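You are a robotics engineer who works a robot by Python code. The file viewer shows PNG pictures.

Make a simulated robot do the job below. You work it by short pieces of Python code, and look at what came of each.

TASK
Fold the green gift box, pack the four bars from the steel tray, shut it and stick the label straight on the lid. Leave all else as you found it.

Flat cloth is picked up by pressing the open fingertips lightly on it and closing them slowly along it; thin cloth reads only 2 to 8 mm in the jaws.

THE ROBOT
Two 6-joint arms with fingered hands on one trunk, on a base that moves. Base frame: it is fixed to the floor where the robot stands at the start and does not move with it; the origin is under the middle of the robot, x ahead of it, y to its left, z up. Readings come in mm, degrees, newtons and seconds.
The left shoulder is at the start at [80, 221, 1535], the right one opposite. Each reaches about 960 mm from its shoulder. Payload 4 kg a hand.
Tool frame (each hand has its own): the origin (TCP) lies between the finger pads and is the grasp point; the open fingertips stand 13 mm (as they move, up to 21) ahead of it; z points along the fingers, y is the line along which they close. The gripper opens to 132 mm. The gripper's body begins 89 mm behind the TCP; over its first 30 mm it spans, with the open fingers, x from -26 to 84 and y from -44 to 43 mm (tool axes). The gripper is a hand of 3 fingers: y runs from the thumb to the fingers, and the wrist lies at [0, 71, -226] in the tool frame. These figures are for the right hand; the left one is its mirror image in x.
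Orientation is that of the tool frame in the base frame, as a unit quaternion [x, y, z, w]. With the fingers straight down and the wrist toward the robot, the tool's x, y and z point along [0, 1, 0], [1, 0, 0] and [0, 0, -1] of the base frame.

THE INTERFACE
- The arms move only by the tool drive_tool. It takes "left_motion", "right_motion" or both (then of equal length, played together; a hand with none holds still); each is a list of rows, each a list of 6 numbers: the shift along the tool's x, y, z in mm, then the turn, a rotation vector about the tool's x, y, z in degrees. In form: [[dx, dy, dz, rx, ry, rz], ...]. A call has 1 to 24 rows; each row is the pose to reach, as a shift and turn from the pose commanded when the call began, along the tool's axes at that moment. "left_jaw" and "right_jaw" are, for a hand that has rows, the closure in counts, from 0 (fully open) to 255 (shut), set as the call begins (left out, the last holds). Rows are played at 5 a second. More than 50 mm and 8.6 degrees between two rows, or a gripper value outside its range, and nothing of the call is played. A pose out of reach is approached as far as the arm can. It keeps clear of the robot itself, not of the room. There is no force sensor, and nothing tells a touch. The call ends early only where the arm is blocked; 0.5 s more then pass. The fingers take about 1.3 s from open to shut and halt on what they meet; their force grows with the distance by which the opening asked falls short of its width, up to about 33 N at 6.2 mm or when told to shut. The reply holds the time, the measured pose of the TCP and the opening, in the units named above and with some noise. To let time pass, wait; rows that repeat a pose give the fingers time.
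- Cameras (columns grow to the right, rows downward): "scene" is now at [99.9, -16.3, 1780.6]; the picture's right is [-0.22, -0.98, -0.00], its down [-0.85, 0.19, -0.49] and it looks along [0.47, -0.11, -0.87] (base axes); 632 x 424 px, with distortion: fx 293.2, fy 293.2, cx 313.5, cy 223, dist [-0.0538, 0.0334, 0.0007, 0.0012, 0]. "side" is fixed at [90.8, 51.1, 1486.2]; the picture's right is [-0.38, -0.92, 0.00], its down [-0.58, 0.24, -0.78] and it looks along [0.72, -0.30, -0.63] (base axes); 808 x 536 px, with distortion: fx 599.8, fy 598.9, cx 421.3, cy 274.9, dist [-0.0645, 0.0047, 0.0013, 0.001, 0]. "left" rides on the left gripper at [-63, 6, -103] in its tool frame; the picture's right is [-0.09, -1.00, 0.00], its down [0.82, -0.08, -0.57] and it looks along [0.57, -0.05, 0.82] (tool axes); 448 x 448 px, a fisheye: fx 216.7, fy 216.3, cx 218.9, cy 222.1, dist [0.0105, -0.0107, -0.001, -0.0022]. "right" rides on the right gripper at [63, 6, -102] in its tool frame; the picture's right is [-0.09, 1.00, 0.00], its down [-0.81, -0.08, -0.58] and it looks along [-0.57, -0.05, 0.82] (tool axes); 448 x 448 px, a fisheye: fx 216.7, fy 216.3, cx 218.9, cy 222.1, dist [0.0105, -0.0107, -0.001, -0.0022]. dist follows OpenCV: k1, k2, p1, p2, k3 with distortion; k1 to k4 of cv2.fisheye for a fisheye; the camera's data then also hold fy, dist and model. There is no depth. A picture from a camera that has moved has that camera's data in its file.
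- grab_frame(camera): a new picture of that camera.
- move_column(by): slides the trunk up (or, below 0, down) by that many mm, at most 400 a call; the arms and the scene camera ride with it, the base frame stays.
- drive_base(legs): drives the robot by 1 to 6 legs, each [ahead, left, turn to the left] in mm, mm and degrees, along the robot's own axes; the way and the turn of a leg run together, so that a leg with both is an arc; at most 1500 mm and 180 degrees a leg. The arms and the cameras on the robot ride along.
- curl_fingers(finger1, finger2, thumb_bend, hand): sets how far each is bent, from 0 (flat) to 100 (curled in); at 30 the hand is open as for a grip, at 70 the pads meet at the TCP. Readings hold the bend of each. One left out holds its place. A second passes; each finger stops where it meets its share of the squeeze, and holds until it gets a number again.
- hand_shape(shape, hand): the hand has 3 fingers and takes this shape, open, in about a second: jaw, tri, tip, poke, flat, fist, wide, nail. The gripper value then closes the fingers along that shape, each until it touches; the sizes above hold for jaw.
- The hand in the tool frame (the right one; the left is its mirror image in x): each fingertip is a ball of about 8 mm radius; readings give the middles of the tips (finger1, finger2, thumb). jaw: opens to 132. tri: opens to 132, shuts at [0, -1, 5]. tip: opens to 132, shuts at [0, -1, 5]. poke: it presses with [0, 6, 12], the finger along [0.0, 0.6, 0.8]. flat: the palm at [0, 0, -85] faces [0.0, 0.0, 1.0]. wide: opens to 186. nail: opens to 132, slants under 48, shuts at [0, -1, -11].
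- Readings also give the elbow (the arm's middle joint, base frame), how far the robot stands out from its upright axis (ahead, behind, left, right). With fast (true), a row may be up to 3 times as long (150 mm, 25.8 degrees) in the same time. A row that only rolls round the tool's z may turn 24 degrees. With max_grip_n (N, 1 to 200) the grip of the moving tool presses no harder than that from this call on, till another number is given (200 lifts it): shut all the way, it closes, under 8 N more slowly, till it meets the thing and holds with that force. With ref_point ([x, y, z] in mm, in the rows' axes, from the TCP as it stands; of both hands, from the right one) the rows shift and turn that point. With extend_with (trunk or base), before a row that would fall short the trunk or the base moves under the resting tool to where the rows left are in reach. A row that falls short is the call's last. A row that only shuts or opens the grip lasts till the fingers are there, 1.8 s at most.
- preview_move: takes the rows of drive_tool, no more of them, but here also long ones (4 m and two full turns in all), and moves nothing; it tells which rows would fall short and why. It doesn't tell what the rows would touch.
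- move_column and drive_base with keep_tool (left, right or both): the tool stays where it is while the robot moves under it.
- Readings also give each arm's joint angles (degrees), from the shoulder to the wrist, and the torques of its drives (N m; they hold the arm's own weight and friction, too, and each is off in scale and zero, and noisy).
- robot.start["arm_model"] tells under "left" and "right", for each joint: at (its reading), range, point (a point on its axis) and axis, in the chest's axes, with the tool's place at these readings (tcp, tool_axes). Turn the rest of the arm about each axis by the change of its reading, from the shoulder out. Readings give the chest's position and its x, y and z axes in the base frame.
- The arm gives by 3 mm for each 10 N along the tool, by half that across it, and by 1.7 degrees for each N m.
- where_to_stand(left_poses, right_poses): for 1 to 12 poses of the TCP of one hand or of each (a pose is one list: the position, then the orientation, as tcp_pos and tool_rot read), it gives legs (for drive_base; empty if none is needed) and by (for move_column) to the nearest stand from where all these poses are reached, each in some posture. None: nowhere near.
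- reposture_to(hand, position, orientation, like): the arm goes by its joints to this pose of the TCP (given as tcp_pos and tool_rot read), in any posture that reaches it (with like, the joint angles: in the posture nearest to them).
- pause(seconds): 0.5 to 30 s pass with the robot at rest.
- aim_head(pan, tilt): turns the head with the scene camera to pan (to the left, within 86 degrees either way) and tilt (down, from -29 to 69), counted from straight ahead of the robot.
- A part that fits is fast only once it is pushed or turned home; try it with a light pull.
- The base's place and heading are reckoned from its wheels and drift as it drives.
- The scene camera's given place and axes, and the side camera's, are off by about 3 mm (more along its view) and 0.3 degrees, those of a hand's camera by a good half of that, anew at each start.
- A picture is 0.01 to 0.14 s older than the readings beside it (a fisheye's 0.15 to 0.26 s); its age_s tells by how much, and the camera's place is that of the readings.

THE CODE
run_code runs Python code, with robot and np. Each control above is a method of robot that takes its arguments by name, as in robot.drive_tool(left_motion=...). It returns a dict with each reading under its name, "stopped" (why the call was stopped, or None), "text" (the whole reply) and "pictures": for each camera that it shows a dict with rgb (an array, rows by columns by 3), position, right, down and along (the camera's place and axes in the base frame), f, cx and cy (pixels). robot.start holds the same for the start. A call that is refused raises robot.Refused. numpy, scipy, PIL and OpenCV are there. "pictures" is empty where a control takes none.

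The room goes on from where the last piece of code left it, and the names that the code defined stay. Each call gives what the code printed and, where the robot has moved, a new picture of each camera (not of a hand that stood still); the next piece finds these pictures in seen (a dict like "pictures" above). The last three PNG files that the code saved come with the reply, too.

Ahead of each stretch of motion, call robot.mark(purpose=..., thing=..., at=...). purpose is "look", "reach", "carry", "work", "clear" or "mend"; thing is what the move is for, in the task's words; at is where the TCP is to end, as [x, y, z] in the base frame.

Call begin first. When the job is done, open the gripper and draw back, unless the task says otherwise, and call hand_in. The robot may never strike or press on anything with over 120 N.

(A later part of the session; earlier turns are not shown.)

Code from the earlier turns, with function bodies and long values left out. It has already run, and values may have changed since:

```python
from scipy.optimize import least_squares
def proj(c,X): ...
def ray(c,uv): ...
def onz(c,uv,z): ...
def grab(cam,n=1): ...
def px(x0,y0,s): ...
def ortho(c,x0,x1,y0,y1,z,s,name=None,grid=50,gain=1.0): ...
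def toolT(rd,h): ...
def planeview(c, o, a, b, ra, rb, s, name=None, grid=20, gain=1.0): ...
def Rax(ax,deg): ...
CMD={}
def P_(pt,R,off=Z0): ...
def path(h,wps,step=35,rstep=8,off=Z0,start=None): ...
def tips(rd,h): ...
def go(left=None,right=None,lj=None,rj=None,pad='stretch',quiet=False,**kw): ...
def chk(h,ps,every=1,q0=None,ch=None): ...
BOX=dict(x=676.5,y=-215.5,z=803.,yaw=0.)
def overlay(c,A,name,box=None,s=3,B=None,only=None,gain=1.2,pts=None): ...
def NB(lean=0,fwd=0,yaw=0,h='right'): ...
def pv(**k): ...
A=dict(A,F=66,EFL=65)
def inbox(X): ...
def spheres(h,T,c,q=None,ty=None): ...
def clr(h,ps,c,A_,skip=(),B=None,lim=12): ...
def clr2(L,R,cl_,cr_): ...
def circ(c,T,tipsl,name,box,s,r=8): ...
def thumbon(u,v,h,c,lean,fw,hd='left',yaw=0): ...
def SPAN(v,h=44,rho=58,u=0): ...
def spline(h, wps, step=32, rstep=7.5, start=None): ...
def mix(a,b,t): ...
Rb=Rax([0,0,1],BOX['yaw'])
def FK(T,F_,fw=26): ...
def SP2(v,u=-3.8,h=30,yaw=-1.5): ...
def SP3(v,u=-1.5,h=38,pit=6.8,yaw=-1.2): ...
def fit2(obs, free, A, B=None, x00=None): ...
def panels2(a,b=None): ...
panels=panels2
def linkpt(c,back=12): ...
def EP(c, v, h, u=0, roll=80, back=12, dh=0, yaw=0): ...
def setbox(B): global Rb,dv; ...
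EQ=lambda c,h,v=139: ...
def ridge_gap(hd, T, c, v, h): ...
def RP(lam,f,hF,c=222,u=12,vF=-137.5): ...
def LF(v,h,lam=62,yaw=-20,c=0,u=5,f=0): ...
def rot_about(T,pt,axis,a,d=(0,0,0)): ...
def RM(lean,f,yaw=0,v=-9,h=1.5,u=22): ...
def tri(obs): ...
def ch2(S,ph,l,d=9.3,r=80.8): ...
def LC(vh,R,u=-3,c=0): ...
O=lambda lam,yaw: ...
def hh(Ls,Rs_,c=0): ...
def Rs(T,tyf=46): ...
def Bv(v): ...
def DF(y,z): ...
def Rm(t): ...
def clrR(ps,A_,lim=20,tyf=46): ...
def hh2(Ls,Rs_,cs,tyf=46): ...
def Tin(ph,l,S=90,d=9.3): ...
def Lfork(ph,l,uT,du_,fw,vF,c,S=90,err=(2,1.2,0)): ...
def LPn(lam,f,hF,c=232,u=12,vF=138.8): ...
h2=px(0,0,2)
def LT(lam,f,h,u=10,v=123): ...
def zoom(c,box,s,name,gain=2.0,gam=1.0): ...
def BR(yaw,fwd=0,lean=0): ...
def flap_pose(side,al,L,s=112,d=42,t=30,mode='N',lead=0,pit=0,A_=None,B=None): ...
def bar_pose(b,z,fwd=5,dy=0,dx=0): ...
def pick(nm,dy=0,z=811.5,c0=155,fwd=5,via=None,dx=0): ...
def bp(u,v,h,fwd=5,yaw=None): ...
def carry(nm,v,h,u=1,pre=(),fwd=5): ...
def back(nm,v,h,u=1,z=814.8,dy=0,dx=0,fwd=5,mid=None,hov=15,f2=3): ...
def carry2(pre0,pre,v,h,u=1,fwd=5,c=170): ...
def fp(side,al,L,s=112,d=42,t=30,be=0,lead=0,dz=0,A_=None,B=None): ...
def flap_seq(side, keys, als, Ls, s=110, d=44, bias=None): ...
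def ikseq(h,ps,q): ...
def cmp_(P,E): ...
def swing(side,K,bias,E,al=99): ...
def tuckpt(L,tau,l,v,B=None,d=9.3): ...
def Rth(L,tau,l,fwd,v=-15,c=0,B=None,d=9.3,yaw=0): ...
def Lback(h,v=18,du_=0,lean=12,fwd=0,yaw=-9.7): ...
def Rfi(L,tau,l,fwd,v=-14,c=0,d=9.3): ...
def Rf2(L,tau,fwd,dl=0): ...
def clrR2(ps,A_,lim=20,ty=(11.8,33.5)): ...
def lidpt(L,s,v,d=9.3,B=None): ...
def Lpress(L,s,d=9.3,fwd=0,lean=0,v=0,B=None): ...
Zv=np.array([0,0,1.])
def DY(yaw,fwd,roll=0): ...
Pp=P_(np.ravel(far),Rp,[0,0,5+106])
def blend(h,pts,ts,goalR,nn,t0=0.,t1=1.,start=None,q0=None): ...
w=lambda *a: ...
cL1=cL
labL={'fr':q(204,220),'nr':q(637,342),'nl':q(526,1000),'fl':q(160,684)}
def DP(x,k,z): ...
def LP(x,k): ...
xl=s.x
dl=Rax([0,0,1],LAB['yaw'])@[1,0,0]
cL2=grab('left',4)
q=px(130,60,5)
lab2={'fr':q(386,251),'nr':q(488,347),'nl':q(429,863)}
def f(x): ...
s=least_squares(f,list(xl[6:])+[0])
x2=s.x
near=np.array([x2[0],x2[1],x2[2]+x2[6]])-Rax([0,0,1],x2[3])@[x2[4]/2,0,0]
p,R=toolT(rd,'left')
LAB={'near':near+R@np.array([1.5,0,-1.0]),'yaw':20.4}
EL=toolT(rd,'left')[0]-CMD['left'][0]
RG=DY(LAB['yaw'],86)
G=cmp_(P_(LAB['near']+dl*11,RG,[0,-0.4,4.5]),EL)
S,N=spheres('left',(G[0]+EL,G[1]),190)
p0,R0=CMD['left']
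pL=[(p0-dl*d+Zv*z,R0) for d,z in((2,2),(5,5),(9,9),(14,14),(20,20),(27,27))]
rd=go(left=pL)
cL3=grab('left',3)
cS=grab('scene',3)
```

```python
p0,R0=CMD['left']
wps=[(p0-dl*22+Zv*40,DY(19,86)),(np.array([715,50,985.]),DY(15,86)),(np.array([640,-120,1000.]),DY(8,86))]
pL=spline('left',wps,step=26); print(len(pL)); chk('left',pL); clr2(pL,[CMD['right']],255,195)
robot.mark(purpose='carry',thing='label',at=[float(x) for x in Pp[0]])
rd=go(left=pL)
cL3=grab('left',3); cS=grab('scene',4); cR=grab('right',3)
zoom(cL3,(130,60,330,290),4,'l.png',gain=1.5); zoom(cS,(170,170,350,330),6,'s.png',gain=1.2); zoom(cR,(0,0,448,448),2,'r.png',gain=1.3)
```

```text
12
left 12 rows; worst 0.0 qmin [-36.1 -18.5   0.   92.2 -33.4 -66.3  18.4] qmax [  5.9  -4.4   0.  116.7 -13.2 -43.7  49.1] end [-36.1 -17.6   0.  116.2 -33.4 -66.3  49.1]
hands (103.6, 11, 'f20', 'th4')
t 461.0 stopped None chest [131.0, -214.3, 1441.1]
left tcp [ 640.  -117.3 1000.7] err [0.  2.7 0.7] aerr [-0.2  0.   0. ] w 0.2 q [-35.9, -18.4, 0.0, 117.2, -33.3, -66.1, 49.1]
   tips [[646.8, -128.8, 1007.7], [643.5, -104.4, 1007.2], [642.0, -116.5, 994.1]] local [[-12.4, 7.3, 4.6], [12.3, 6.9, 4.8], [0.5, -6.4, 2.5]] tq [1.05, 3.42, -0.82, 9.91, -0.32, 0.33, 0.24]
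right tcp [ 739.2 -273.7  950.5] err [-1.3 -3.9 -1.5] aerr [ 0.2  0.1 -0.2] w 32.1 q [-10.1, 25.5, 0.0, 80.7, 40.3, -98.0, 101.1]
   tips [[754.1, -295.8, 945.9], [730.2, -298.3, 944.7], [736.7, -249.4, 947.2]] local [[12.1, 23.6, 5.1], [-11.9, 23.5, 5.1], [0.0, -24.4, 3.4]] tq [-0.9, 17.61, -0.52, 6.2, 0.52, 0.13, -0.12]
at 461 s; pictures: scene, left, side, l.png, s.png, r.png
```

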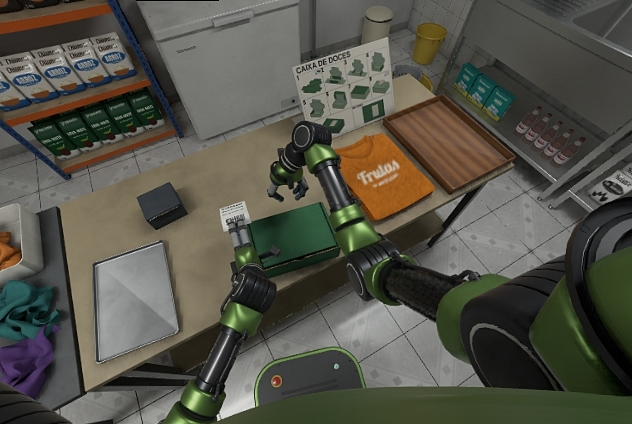

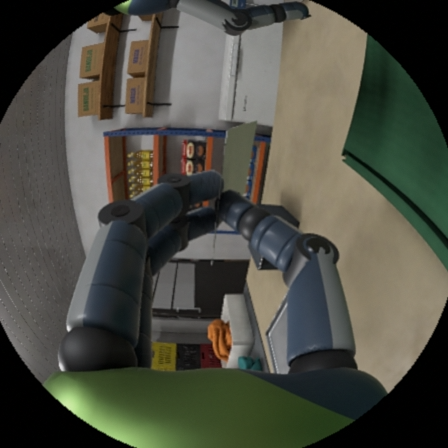

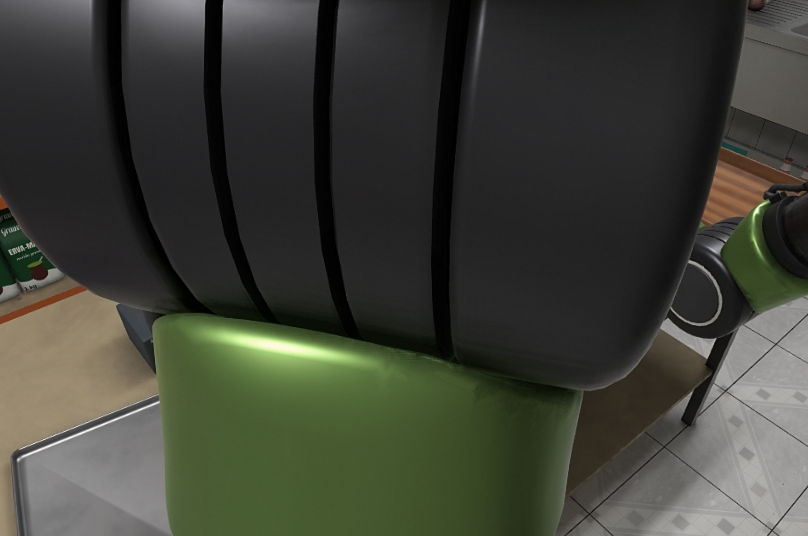

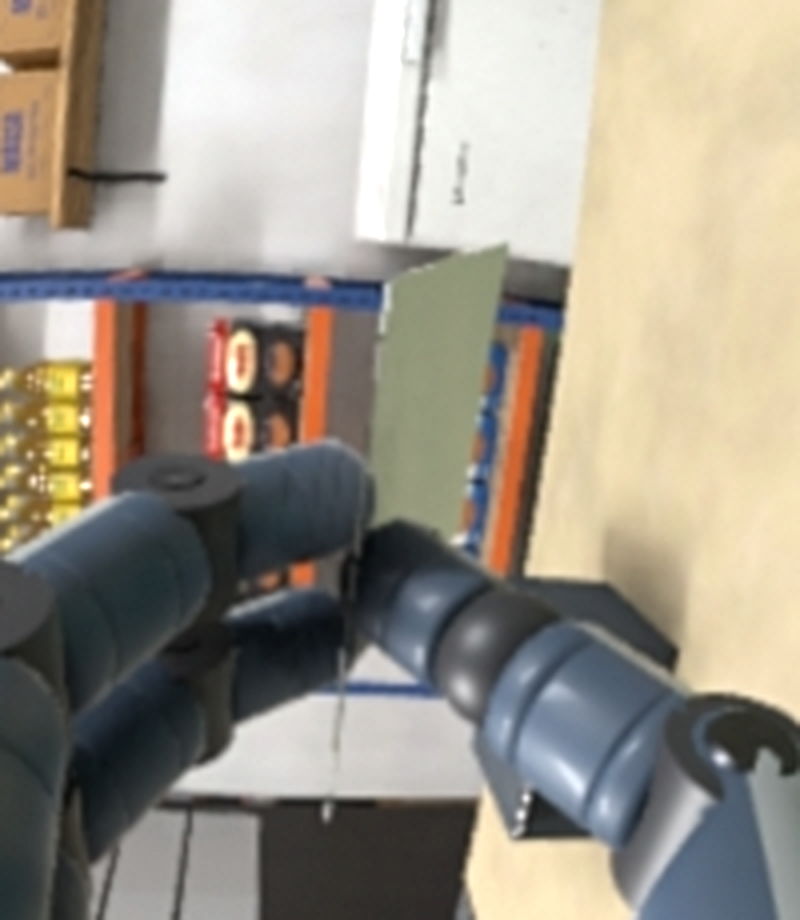

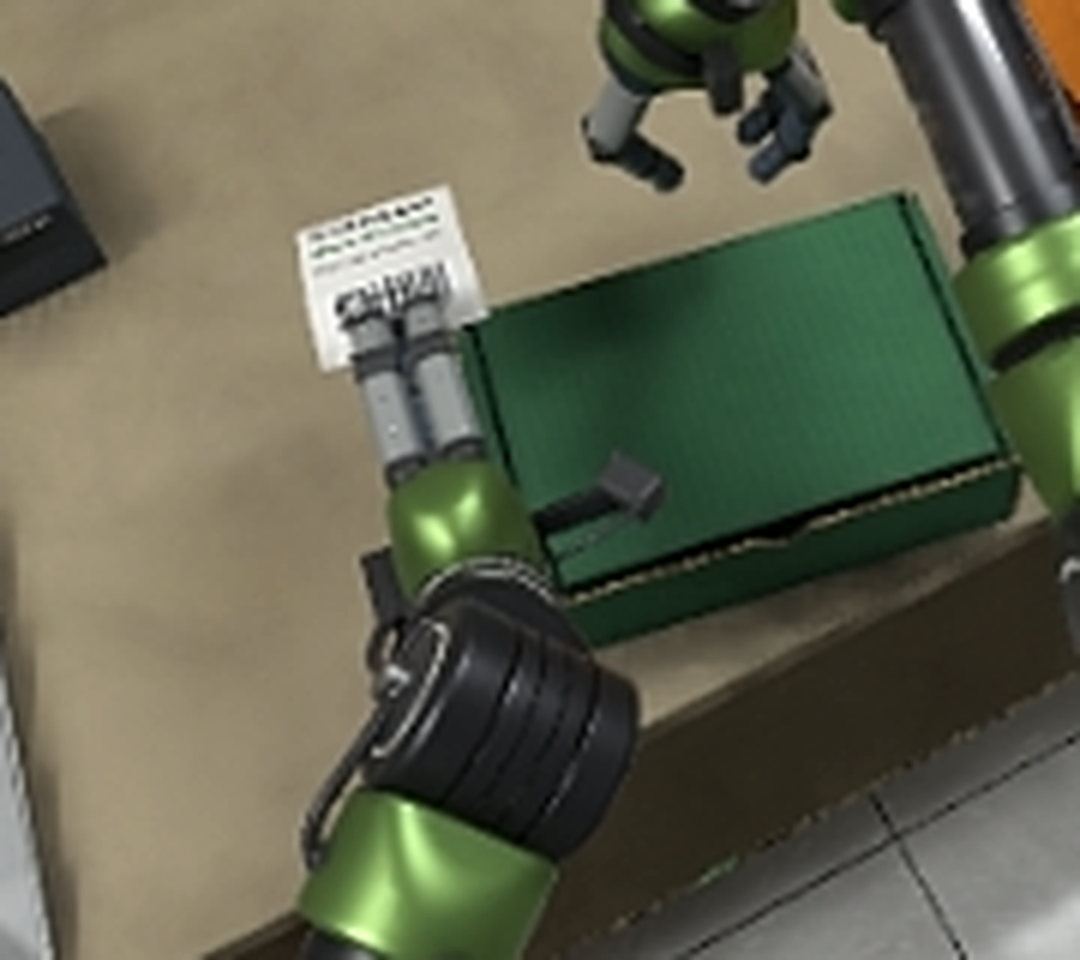

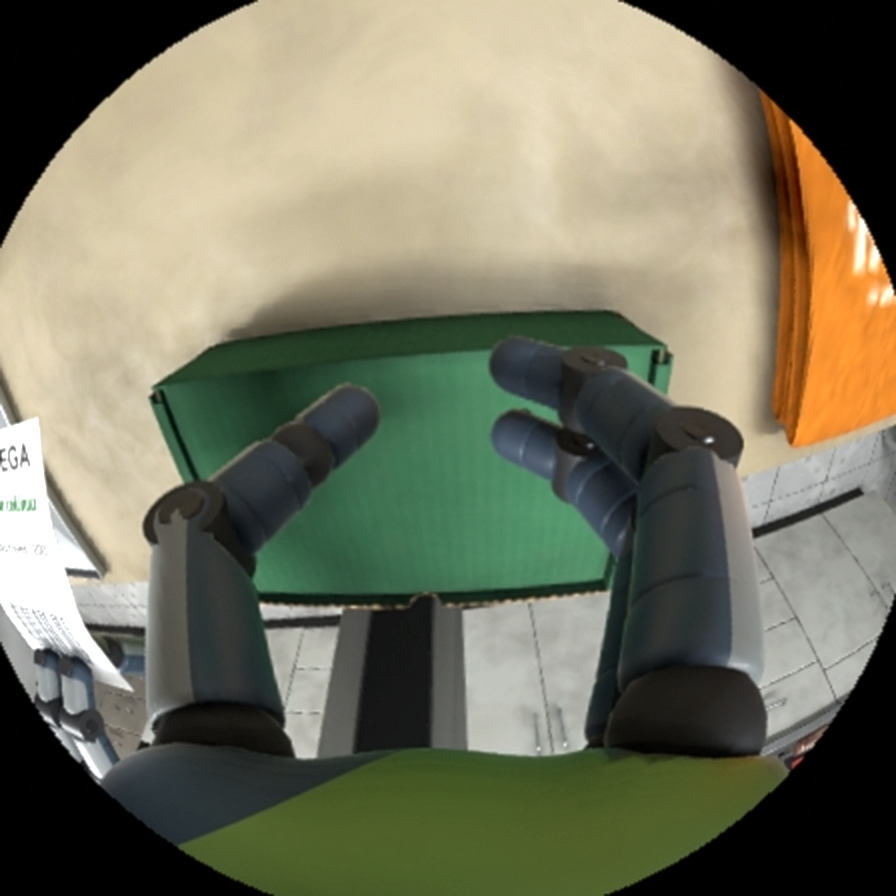

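```python
qL=px(130,60,4); qS=px(170,170,6)
p,R=toolT(rd,'left')
o={'fr':[(cL3,qL(507,243)),(cR,h2(38,417)),(cS,qS(448,185))],'nr':[(cR,h2(133,691)),(cS,qS(489,318))],'nl':[(cL3,qL(326,822)),(cS,qS(324,368))]}
for k,v in o.items():
    X=tri(v); print(k,X,'tool',(X-p)@R)
    if len(v)==3:
        for a_,b_ in((0,1),(0,2),(1,2)): X=tri([v[a_],v[b_]]); print('  ',a_,b_,(X-p)@R)
# lid corners from the right camera
lidz=882
for nm,uv in(('bl',(166,387)),('br',(652,348)),('fl',(258,592)),('fr',(605,578))):
    z=882.5 if nm[0]=='b' else 879.5
    X=onz(cR,h2(*uv),z); print(nm,np.ravel(X),inbox(np.ravel(X)))
ortho(cR,540,760,-410,-110,881.5,4,'a.png',20,1.5)
```

```text
fr [ 746.1 -138.4  962.8] tool [-35.6 -30.8 104.6]
   0 1 [-36.5 -29.  107.6]
   0 2 [-37.  -29.1  97.9]
   1 2 [-33.3 -32.2 104.6]
nr [ 640.1 -150.8 1001.8] tool [-33.2   0.7  -4.7]
nl [ 629.2  -79.9 1003.3] tool [38.5  2.3 -5.7]
bl [ 720.1 -135.4  882.5] [[ 95.  117.8  80.5]]
br [ 742.7 -367.9  882.5] [[  91.1 -115.8   80.5]]
fl [ 562.1 -148.8  879.5] [[-63.5 122.4  77.5]]
fr [ 585.3 -384.5  879.5] [[ -67.2 -114.5   77.5]]
at 461 s; pictures: a.png
```

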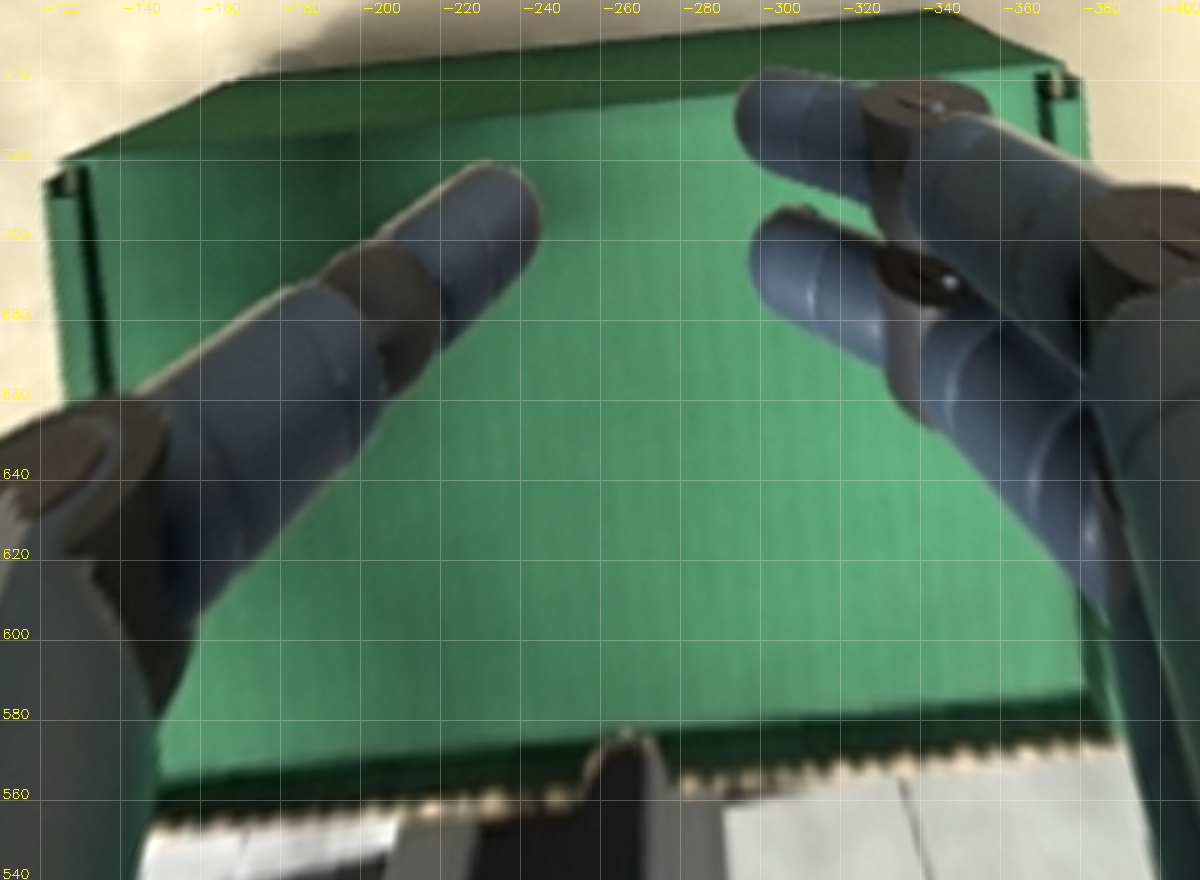

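```python
BOX.update(x=644.0,y=-259.5,yaw=5.7); setbox(BOX); du=Rb@np.array([1.,0,0]); dv=Rb@np.array([0,1.,0]); A.update(B=84.3,L=97,T=86,F=88)
Pn=panels(A,BOX); print(Pn['L'][1])
lidc=np.array([653.5,-258.5,881.2]); farT=lidc-dv*19+du*58+Zv*1.2; print(farT,inbox(farT))
farH=np.array([1.5,-29.5,106])
EL=np.array([1.0,2.6,0.3])
Hv=cmp_(P_(farT+Zv*12,DY(5.7,75),farH),EL); print(Hv[0],inbox(Hv[0]))
p0=CMD['left'][0]
wps=[(np.array([617,-195,982.]),DY(6.5,81)),(Hv[0]+np.array([-3,25,9]),DY(5.8,76.5)),Hv]
pL=spline('left',wps,step=22); print(len(pL)); chk('left',pL); clr2(pL,[CMD['right']],255,195); clr('left',pL,255,A,lim=40)
labpts=np.array([[x,-29.5*(t**1.4),-6+112*t] for x in(-37,-18,2,21,40) for t in np.linspace(0,1,8)])
Sr,Nr=spheres('right',toolT(rd,'right'),195)
for P in pL:
    X=labpts@P[1].T+P[0]+EL; D=np.linalg.norm(X[:,None]-Sr[None,:,:3],axis=2)-Sr[None,:,3]; print(round(D.min()),round(X[:,2].min()-882.5),end=' | ')
```

```text
[[ 744.  -367.1  880.6]
 [ 585.9 -382.9  877. ]
 [ 562.6 -150.   877. ]
 [ 720.8 -134.3  880.6]]
[ 713.1 -271.6  882.4] [[ 67.6 -18.9  80.4]]
[ 618.  -285.1  950. ] [[-28.5 -22.9 148. ]]
8
left 8 rows; worst 0.0 qmin [-55.6 -16.7   0.   98.8 -34.1 -81.2  51.6] qmax [-40.1  -0.7   0.  115.7 -30.7 -69.4  61.8] end [-55.6  -0.7   0.   98.8 -30.7 -81.2  61.8]
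hands (14.4, 7, 'wrist', 'arm')
left clear {'F': (27.8, 7, 'th4'), 'L': (30.1, 7, 'th4'), 'T': (30.1, 7, 'th4')}
52 74 | 40 67 | 33 59 | 24 51 | 21 41 | 31 31 | 36 21 | 42 12 |
at 461 s; pictures: none, as the robot has not moved
```

```python
print(rd['right_elbow'],rd['left_elbow'])
def Lplace(al,hg,dist,E=EL):   # pinch point hg over the lid, dist before the label's far edge
    return cmp_(P_(farT-du*dist+Zv*hg,DY(5.7,90-al),[1.5,0.3,3.6]),E)
Lf=Lplace(30,33,99); clr('left',[(Lf[0]+EL,Lf[1])],255,A,lim=40)
ER=np.array([-1.3,-3.7,-1.4])
for lean,yaw,fwd in((25,0,0),(32,0,0),(25,0,-10),(30,20,0),(30,-20,0)):
    Rr_=NB(lean,fwd,yaw,'right'); hov=(w(92,-38,140),Rr_); pin=P_(farT-du*22+Zv*7,Rr_,[0,8,5])
    print(lean,yaw,fwd); qh=chk('right',[hov,pin]); clr2([Hv],[hov],255,195); clr2([Lf],[hov],255,195); clr2([Lf],[pin],255,255); clr('right',[pin],255,A,lim=25)
```

```text
[403.2, -399.6, 1116.8] [144.9, 54.9, 1073.1]
left clear {'F': (5.4, 0, 'th4'), 'L': (13.7, 0, 'th4'), 'T': (13.7, 0, 'th4')}
25 0 0
right 2 rows; worst 0.0 qmin [ -1.1  19.1   0.   67.3  65.1 -98.3  89.5] qmax [  1.   27.4   0.   72.6  65.4 -95.2  91.4] end [ -1.1  19.1   0.   72.6  65.1 -95.2  89.5]
hands (50.9, 0, 'wrist', 'arm')
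hands (53.7, 0, 'wrist', 'arm')
hands (38.9, 0, 'wrist', 'arm')
right clear {'B': (23.5, 0, 'f10'), 'L': (0.5, 0, 'f10')}
32 0 0
right 2 rows; worst 0.0 qmin [  1.3  19.9   0.   62.6  71.7 -98.9  85.8] qmax [  3.1  28.1   0.   68.   72.  -96.3  88. ] end [  1.3  19.9   0.   68.   71.7 -96.3  85.8]
hands (58.9, 0, 'wrist', 'arm')
hands (62.0, 0, 'wrist', 'arm')
hands (47.9, 0, 'wrist', 'arm')
right clear {'B': (23.5, 0, 'f10'), 'L': (0.5, 0, 'f10')}
25 0 -10
right 2 rows; worst 0.0 qmin [  -1.4   24.9    0.    57.    65.  -100.4   95.5] qmax [  0.6  33.4   0.   63.3  65.1 -97.7  96.7] end [ -1.4  24.9   0.   63.3  65.  -97.7  95.5]
hands (61.4, 0, 'wrist', 'arm')
hands (56.5, 0, 'wrist', 'arm')
hands (37.6, 0, 'wrist', 'arm')
right clear {'B': (23.2, 0, 'f10'), 'L': (-1.6, 0, 'f10')}
30 20 0
right 2 rows; worst 0.0 qmin [  -1.1   30.9    0.    41.2   64.9 -111.9   72.7] qmax [   0.7   41.2    0.    51.6   65.4 -110.4   73.6] end [  -1.1   30.9    0.    51.6   65.4 -110.4   73.6]
hands (89.2, 0, 'f10', 'th1')
hands (76.8, 0, 'wrist', 'arm')
hands (47.7, 0, 'wrist', 'arm')
right clear {'B': (18.1, 0, 'f14'), 'L': (0.5, 0, 'f10')}
30 -20 0
right 2 rows; worst 0.0 qmin [  0.2   9.7   0.   80.2  68.5 -81.7  97.6] qmax [  2.3  17.3   0.   83.1  68.9 -78.1 101.2] end [  0.2   9.7   0.   83.1  68.9 -78.1  97.6]
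hands (48.7, 0, 'wrist', 'arm')
hands (53.7, 0, 'wrist', 'arm')
hands (33.5, 0, 'f20', 'f25')
right clear {'B': (24.2, 0, 'f10'), 'L': (0.5, 0, 'f10')}
at 461 s; pictures: none, as the robot has not moved
```

```python
Rpin=NB(25,0,0,'right'); hov=(w(95,-36,138),Rpin)
pR=path('right',[hov],step=10,rstep=4.3); pR=pR+[pR[-1]]*(len(pL)-len(pR)); print(len(pR))
clr2(pL,pR,255,195); clr('right',pR,195,A,lim=40)
for P,Q in zip(pL,pR):
    Sr,Nr=spheres('right',Q,195); X=labpts@P[1].T+P[0]+EL; D=np.linalg.norm(X[:,None]-Sr[None,:,:3],axis=2)-Sr[None,:,3]; print(round(D.min()),end=' | ')
pv(left=pL,right=pR)
robot.mark(purpose='carry',thing='label',at=[float(x) for x in Hv[0]])
rd=go(left=pL,right=pR)
cL3=grab('left',4); cS=grab('scene',6); cR=grab('right',4)
zoom(cL3,(130,0,360,290),4,'l.png',gain=1.5); zoom(cS,(230,170,370,300),8,'s.png',gain=1.2); zoom(cR,(0,0,448,448),2,'r.png',gain=1.3)
```

```text
8
hands (50.7, 7, 'wrist', 'arm')
right clear {'B': (36.3, 7, 'f20'), 'L': (36.0, 5, 'f20')}
55 | 49 | 42 | 30 | 25 | 32 | 24 | 27 | every row is in reach
t 463.9 stopped None chest [132.4, -214.3, 1439.5]
left tcp [ 620.2 -283.3  948.7] err [ 2.2  1.8 -1.3] aerr [ 0.2  0.  -0.3] w 0.2 q [-55.5, -1.5, 0.0, 100.0, -30.8, -81.2, 61.3]
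   tips [[627.7, -295.1, 954.5], [625.4, -270.5, 954.2], [620.9, -282.7, 941.9]] local [[-12.4, 7.3, 4.6], [12.3, 6.9, 4.8], [0.5, -6.4, 2.5]] tq [2.04, 6.98, -0.75, 9.38, -0.41, 0.19, 0.26]
right tcp [ 742.1 -288.4  939.9] err [-0.  -2.5 -0.1] aerr [-0.  -0.2  0.1] w 32.1 q [0.7, 26.8, 0.0, 68.4, 65.4, -98.3, 91.6]
   tips [[756.1, -306.3, 925.4], [732.3, -308.7, 925.3], [739.7, -265.0, 947.1]] local [[12.1, 23.6, 5.1], [-11.9, 23.5, 5.1], [0.0, -24.4, 3.4]] tq [-1.14, 17.8, -0.57, 6.13, 0.86, 0.07, -0.06]
at 464 s; pictures: scene, right, left, side, l.png, s.png, r.png
```

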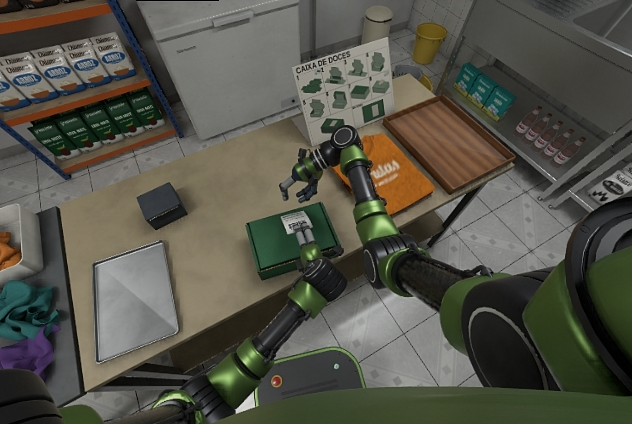

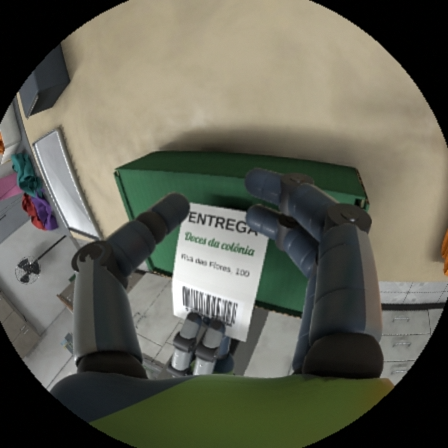

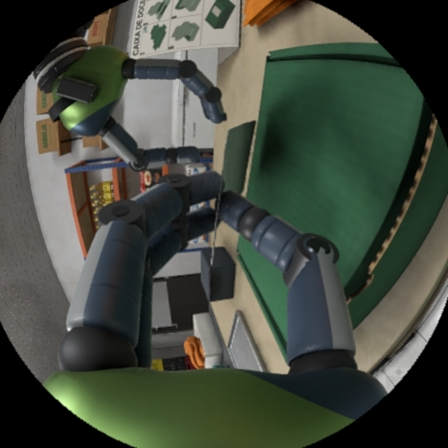

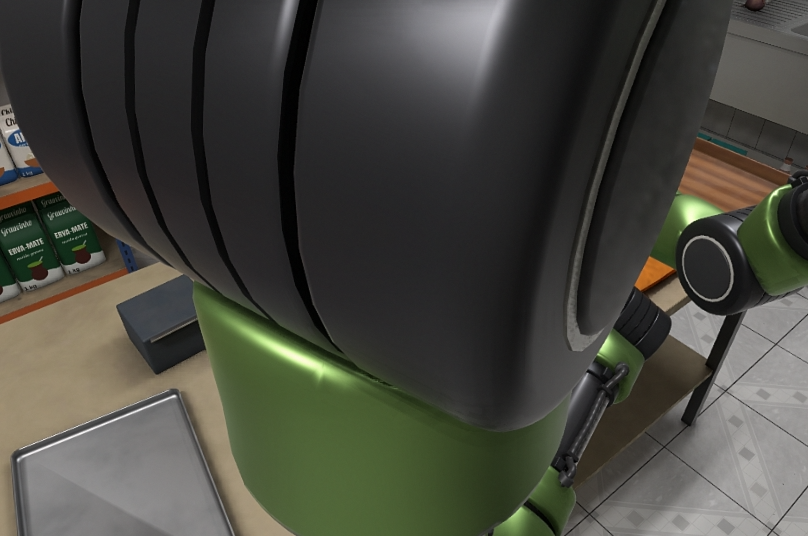

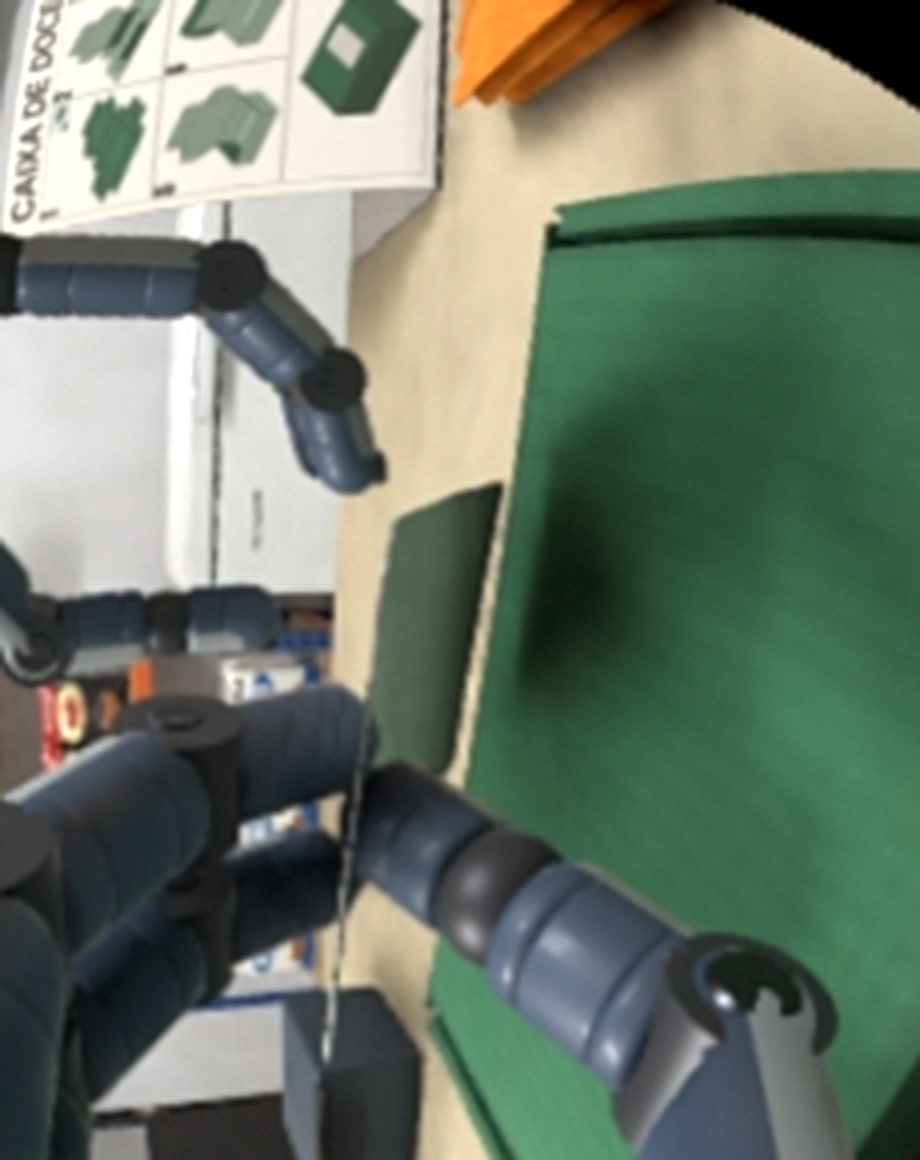

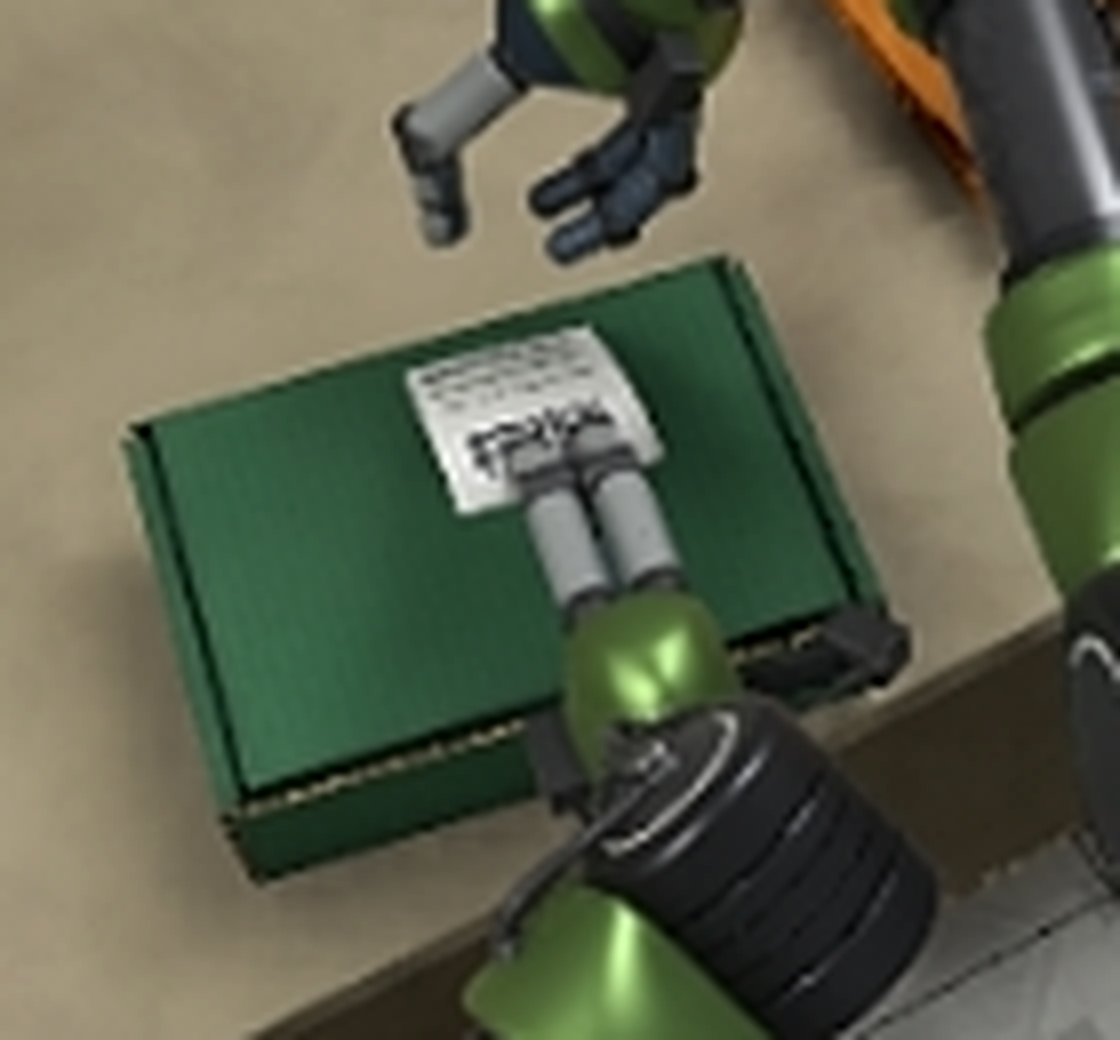

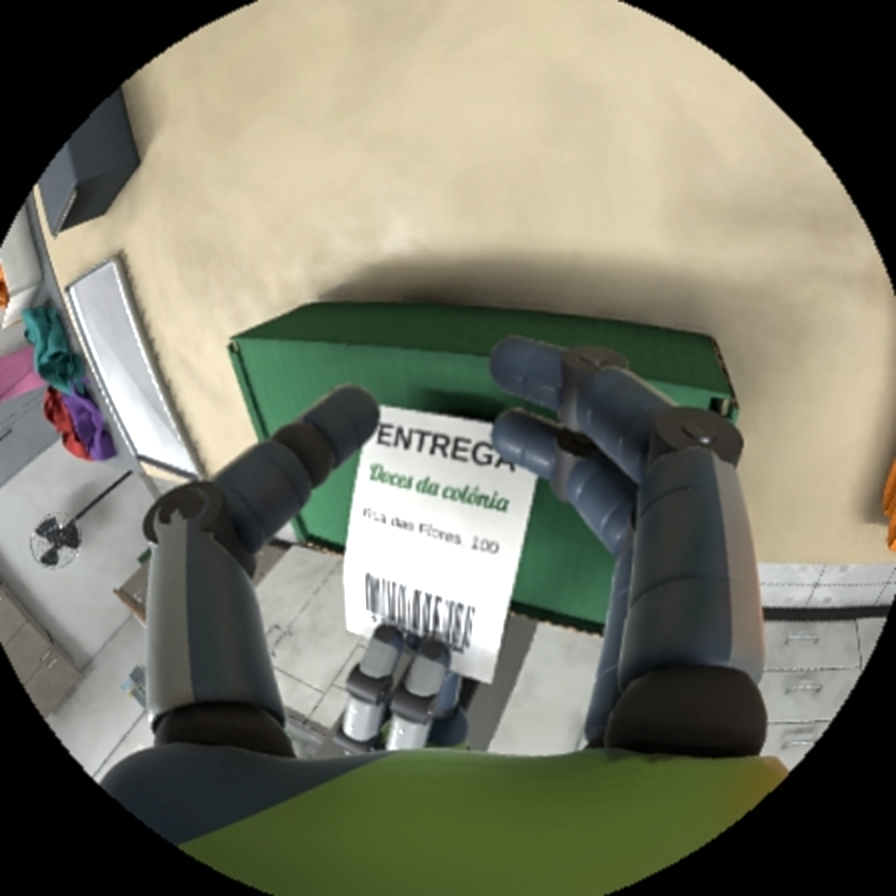

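```python
from scipy.ndimage import map_coordinates, gaussian_filter
def edge(c,a,b,n=15,wd=3.0,ch=0):
    a=np.array(a,float); b=np.array(b,float); t=(b-a)/np.linalg.norm(b-a); nn=np.array([-t[1],t[0]]); im=gaussian_filter(c['rgb'][...,ch].astype(float),.6); out=[]
    ss=np.arange(-wd,wd+.01,.1)
    for s_ in np.linspace(0,1,n):
        m=a+(b-a)*s_; pr=np.mean([map_coordinates(im,[(m+t*k)[1]+ss*nn[1],(m+t*k)[0]+ss*nn[0]],order=3) for k in(-1,0,1)],0); g=np.abs(np.gradient(pr)); j=g.argmax(); k0,k1=max(0,j-8),j+9
        out.append(m+nn*np.sum(ss[k0:k1]*g[k0:k1]**2)/np.sum(g[k0:k1]**2))
    return np.array(out)
def plane(c,pts):
    D=np.array([ray(c,p_) for p_ in pts]); n=np.linalg.svd(D)[2][-1]; return n,n@c['position']
def line(c,pts,z):
    X=np.array([np.ravel(onz(c,p_,z)) for p_ in pts]); m=X.mean(0); d=np.linalg.svd(X-m)[2][0]; d=d*np.sign(d[1]); return m,np.degrees(np.arctan2(-d[0],d[1])),np.abs((X-m)@np.cross(d,Zv)).max()
qL=px(130,0,4); qS=px(230,170,8)
eR=edge(cR,h2(388,406),h2(486,421)); eL=edge(cL3,qL(497,500),qL(449,760),wd=1.6)
n1,d1=plane(cR,eR); n2,d2=plane(cL3,eL); d=np.cross(n1,n2); d/=np.linalg.norm(d); d*=np.sign(d[1]); X=np.linalg.solve(np.array([n1,n2,dv]),[d1,d2,dv@farT]); print('far edge',X,inbox(X),'yaw',np.degrees(np.arctan2(-d[0],d[1])),'roll',np.degrees(np.arcsin(d[2])))
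print('R',line(cR,eR,X[2]),'L',line(cL3,eL,X[2]))
print('back R',line(cR,np.vstack([edge(cR,h2(250,339),h2(480,353),ch=1,wd=2.5)]),882.5))
print('back L',line(cL3,np.vstack([edge(cL3,qL(543,270),qL(510,500),wd=2),edge(cL3,qL(510,510),qL(470,770),wd=1.5)]),882.5))
print('fr',np.ravel(onz(cL3,qL(501,482),X[2])),inbox(np.ravel(onz(cL3,qL(501,482),X[2]))))
for k,v in {'nr':[(cR,h2(491,684)),(cS,qS(662,459))],'nl':[(cR,h2(346,627)),(cL3,qL(326,1062))],'nl2':[(cR,h2(346,627)),(cS,qS(459,516))]}.items(): Y=tri(v); print(k,Y,inbox(Y))
print('lid br',inbox(np.ravel(onz(cL3,qL(549,247),882.5))),'bl',inbox(np.ravel(onz(cR,h2(238,338),882.5))))
planeview(cR,farT*[1,1,0]+Zv*X[2],-dv,-du,(-70,70),(-30,60),7,'a.png',10,1.2)
```

```text
far edge [ 711.1 -271.8  894.3] [[ 65.5 -18.9  92.3]] yaw 5.010745992889738 roll 1.251919784215712
R (array([ 710.3, -264.4,  894.3]), np.float64(5.867872397222947), np.float64(0.2501848750217147)) L (array([ 711.1, -273.2,  894.3]), np.float64(2.3687384999496888), np.float64(0.4776830644004319))
back R (array([ 728.8, -219.1,  882.5]), np.float64(5.519633446344229), np.float64(0.5293089534228971))
back L (array([ 731.3, -298.4,  882.5]), np.float64(5.800243642337554), np.float64(3.5450234228852042))
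fr [ 713.2 -311.8  894.3] [[ 63.6 -58.9  92.3]]
nr [ 613.7 -318.2  952.4] [[-36.  -55.4 150.4]]
nl [ 612.3 -242.4  953.1] [[-29.9  20.1 151.1]]
nl2 [ 608.  -241.4  952.7] [[-34.   21.6 150.7]]
lid br [[  79.5 -119.4   80.5]] bl [[ 88.8 117.6  80.5]]
at 464 s; pictures: a.png
```

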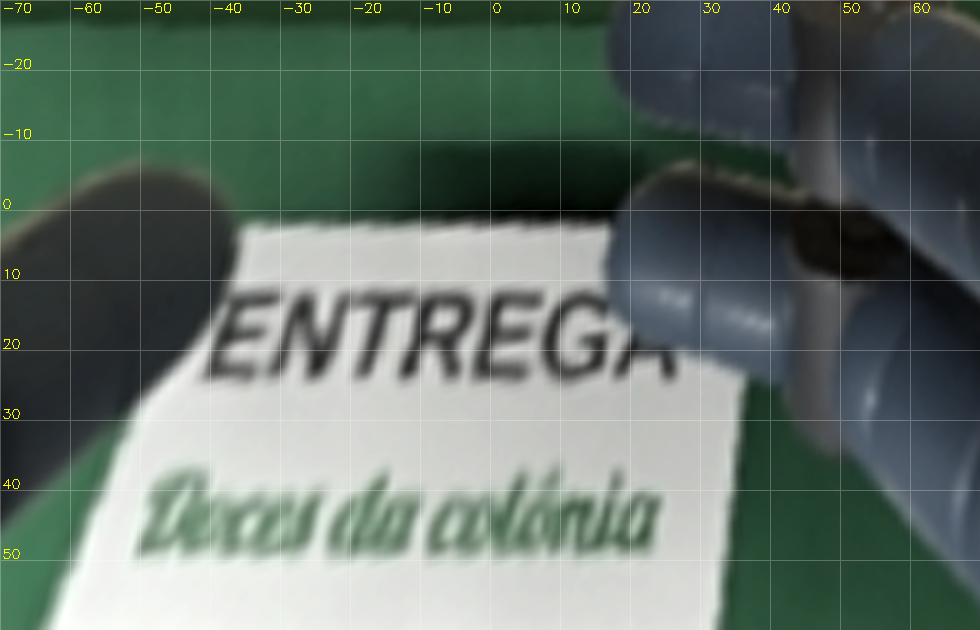

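```python
EL=np.array([2.0,1.8,-1.0])
def Lplace(al,hg,dist,E=EL,yaw=6.1):
    d_=Rax([0,0,1],yaw)@np.array([1.,0,0])
    return cmp_(P_(farT-d_*dist+Zv*hg,DY(yaw,90-al),[1.5,0.3,3.6]),E)
p,R=toolT(rd,'left'); g=p+R@[1.5,.3,3.6]; print((X-g)@du,(g-X)[2],(g-X)@dv)
pL=[Lplace(*k) for k in((15,60,89.5),(15.5,55,89.8),(18,50,92.6),(22,44,95.4),(26,38.5,97.1),(30,33.5,97.8))]
clr('left',[(P[0]+EL,P[1]) for P in pL],255,A,lim=40); clr2(pL,[CMD['right']],255,195)
robot.mark(purpose='carry',thing='label',at=[float(x) for x in pL[-1][0]])
rd=go(left=pL)
cL3=grab('left',4); cS=grab('scene',6); cR=grab('right',4)
zoom(cL3,(130,0,360,290),4,'l.png',gain=1.5); zoom(cS,(230,170,370,300),8,'s.png',gain=1.2); planeview(cR,farT,-dv,-du,(-150,110),(-40,150),4,'a.png',20,1.2)
```

```text
87.9876656474419 53.72701702701772 -0.8896288051444718
left clear {'F': (5.9, 5, 'th4'), 'L': (13.5, 5, 'th4'), 'T': (13.5, 5, 'th4')}
hands (50.1, 3, 'wrist', 'arm')
t 465.6 stopped None chest [132.7, -214.4, 1439.5]
left tcp [ 612.2 -285.5  917.3] err [ 1.4  0.2 -1.1] aerr [-0.1  0.  -0.1] w 0.2 q [-51.6, 1.3, 0.0, 99.4, -16.9, -89.6, 56.3]
   tips [[620.7, -296.5, 920.5], [618.5, -272.5, 920.9], [611.1, -285.1, 910.5]] local [[-11.8, 6.4, 4.7], [12.3, 6.9, 4.8], [0.5, -6.4, 2.5]] tq [1.93, 8.34, -0.69, 10.2, -0.14, 0.05, 0.2]
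right tcp [ 742.3 -288.4  939.9] err [ 0.2 -2.5 -0.1] aerr [-0.  -0.2  0.1] w 32.1 q [0.7, 26.8, 0.0, 68.5, 65.4, -98.3, 91.6]
   tips [[756.3, -306.3, 925.4], [732.5, -308.7, 925.3], [739.9, -265.0, 947.1]] local [[12.1, 23.6, 5.1], [-11.9, 23.5, 5.1], [0.0, -24.4, 3.4]] tq [-0.68, 17.54, -0.79, 6.13, 0.85, -0.01, -0.12]
at 466 s; pictures: scene, left, side, l.png, s.png, a.png
```

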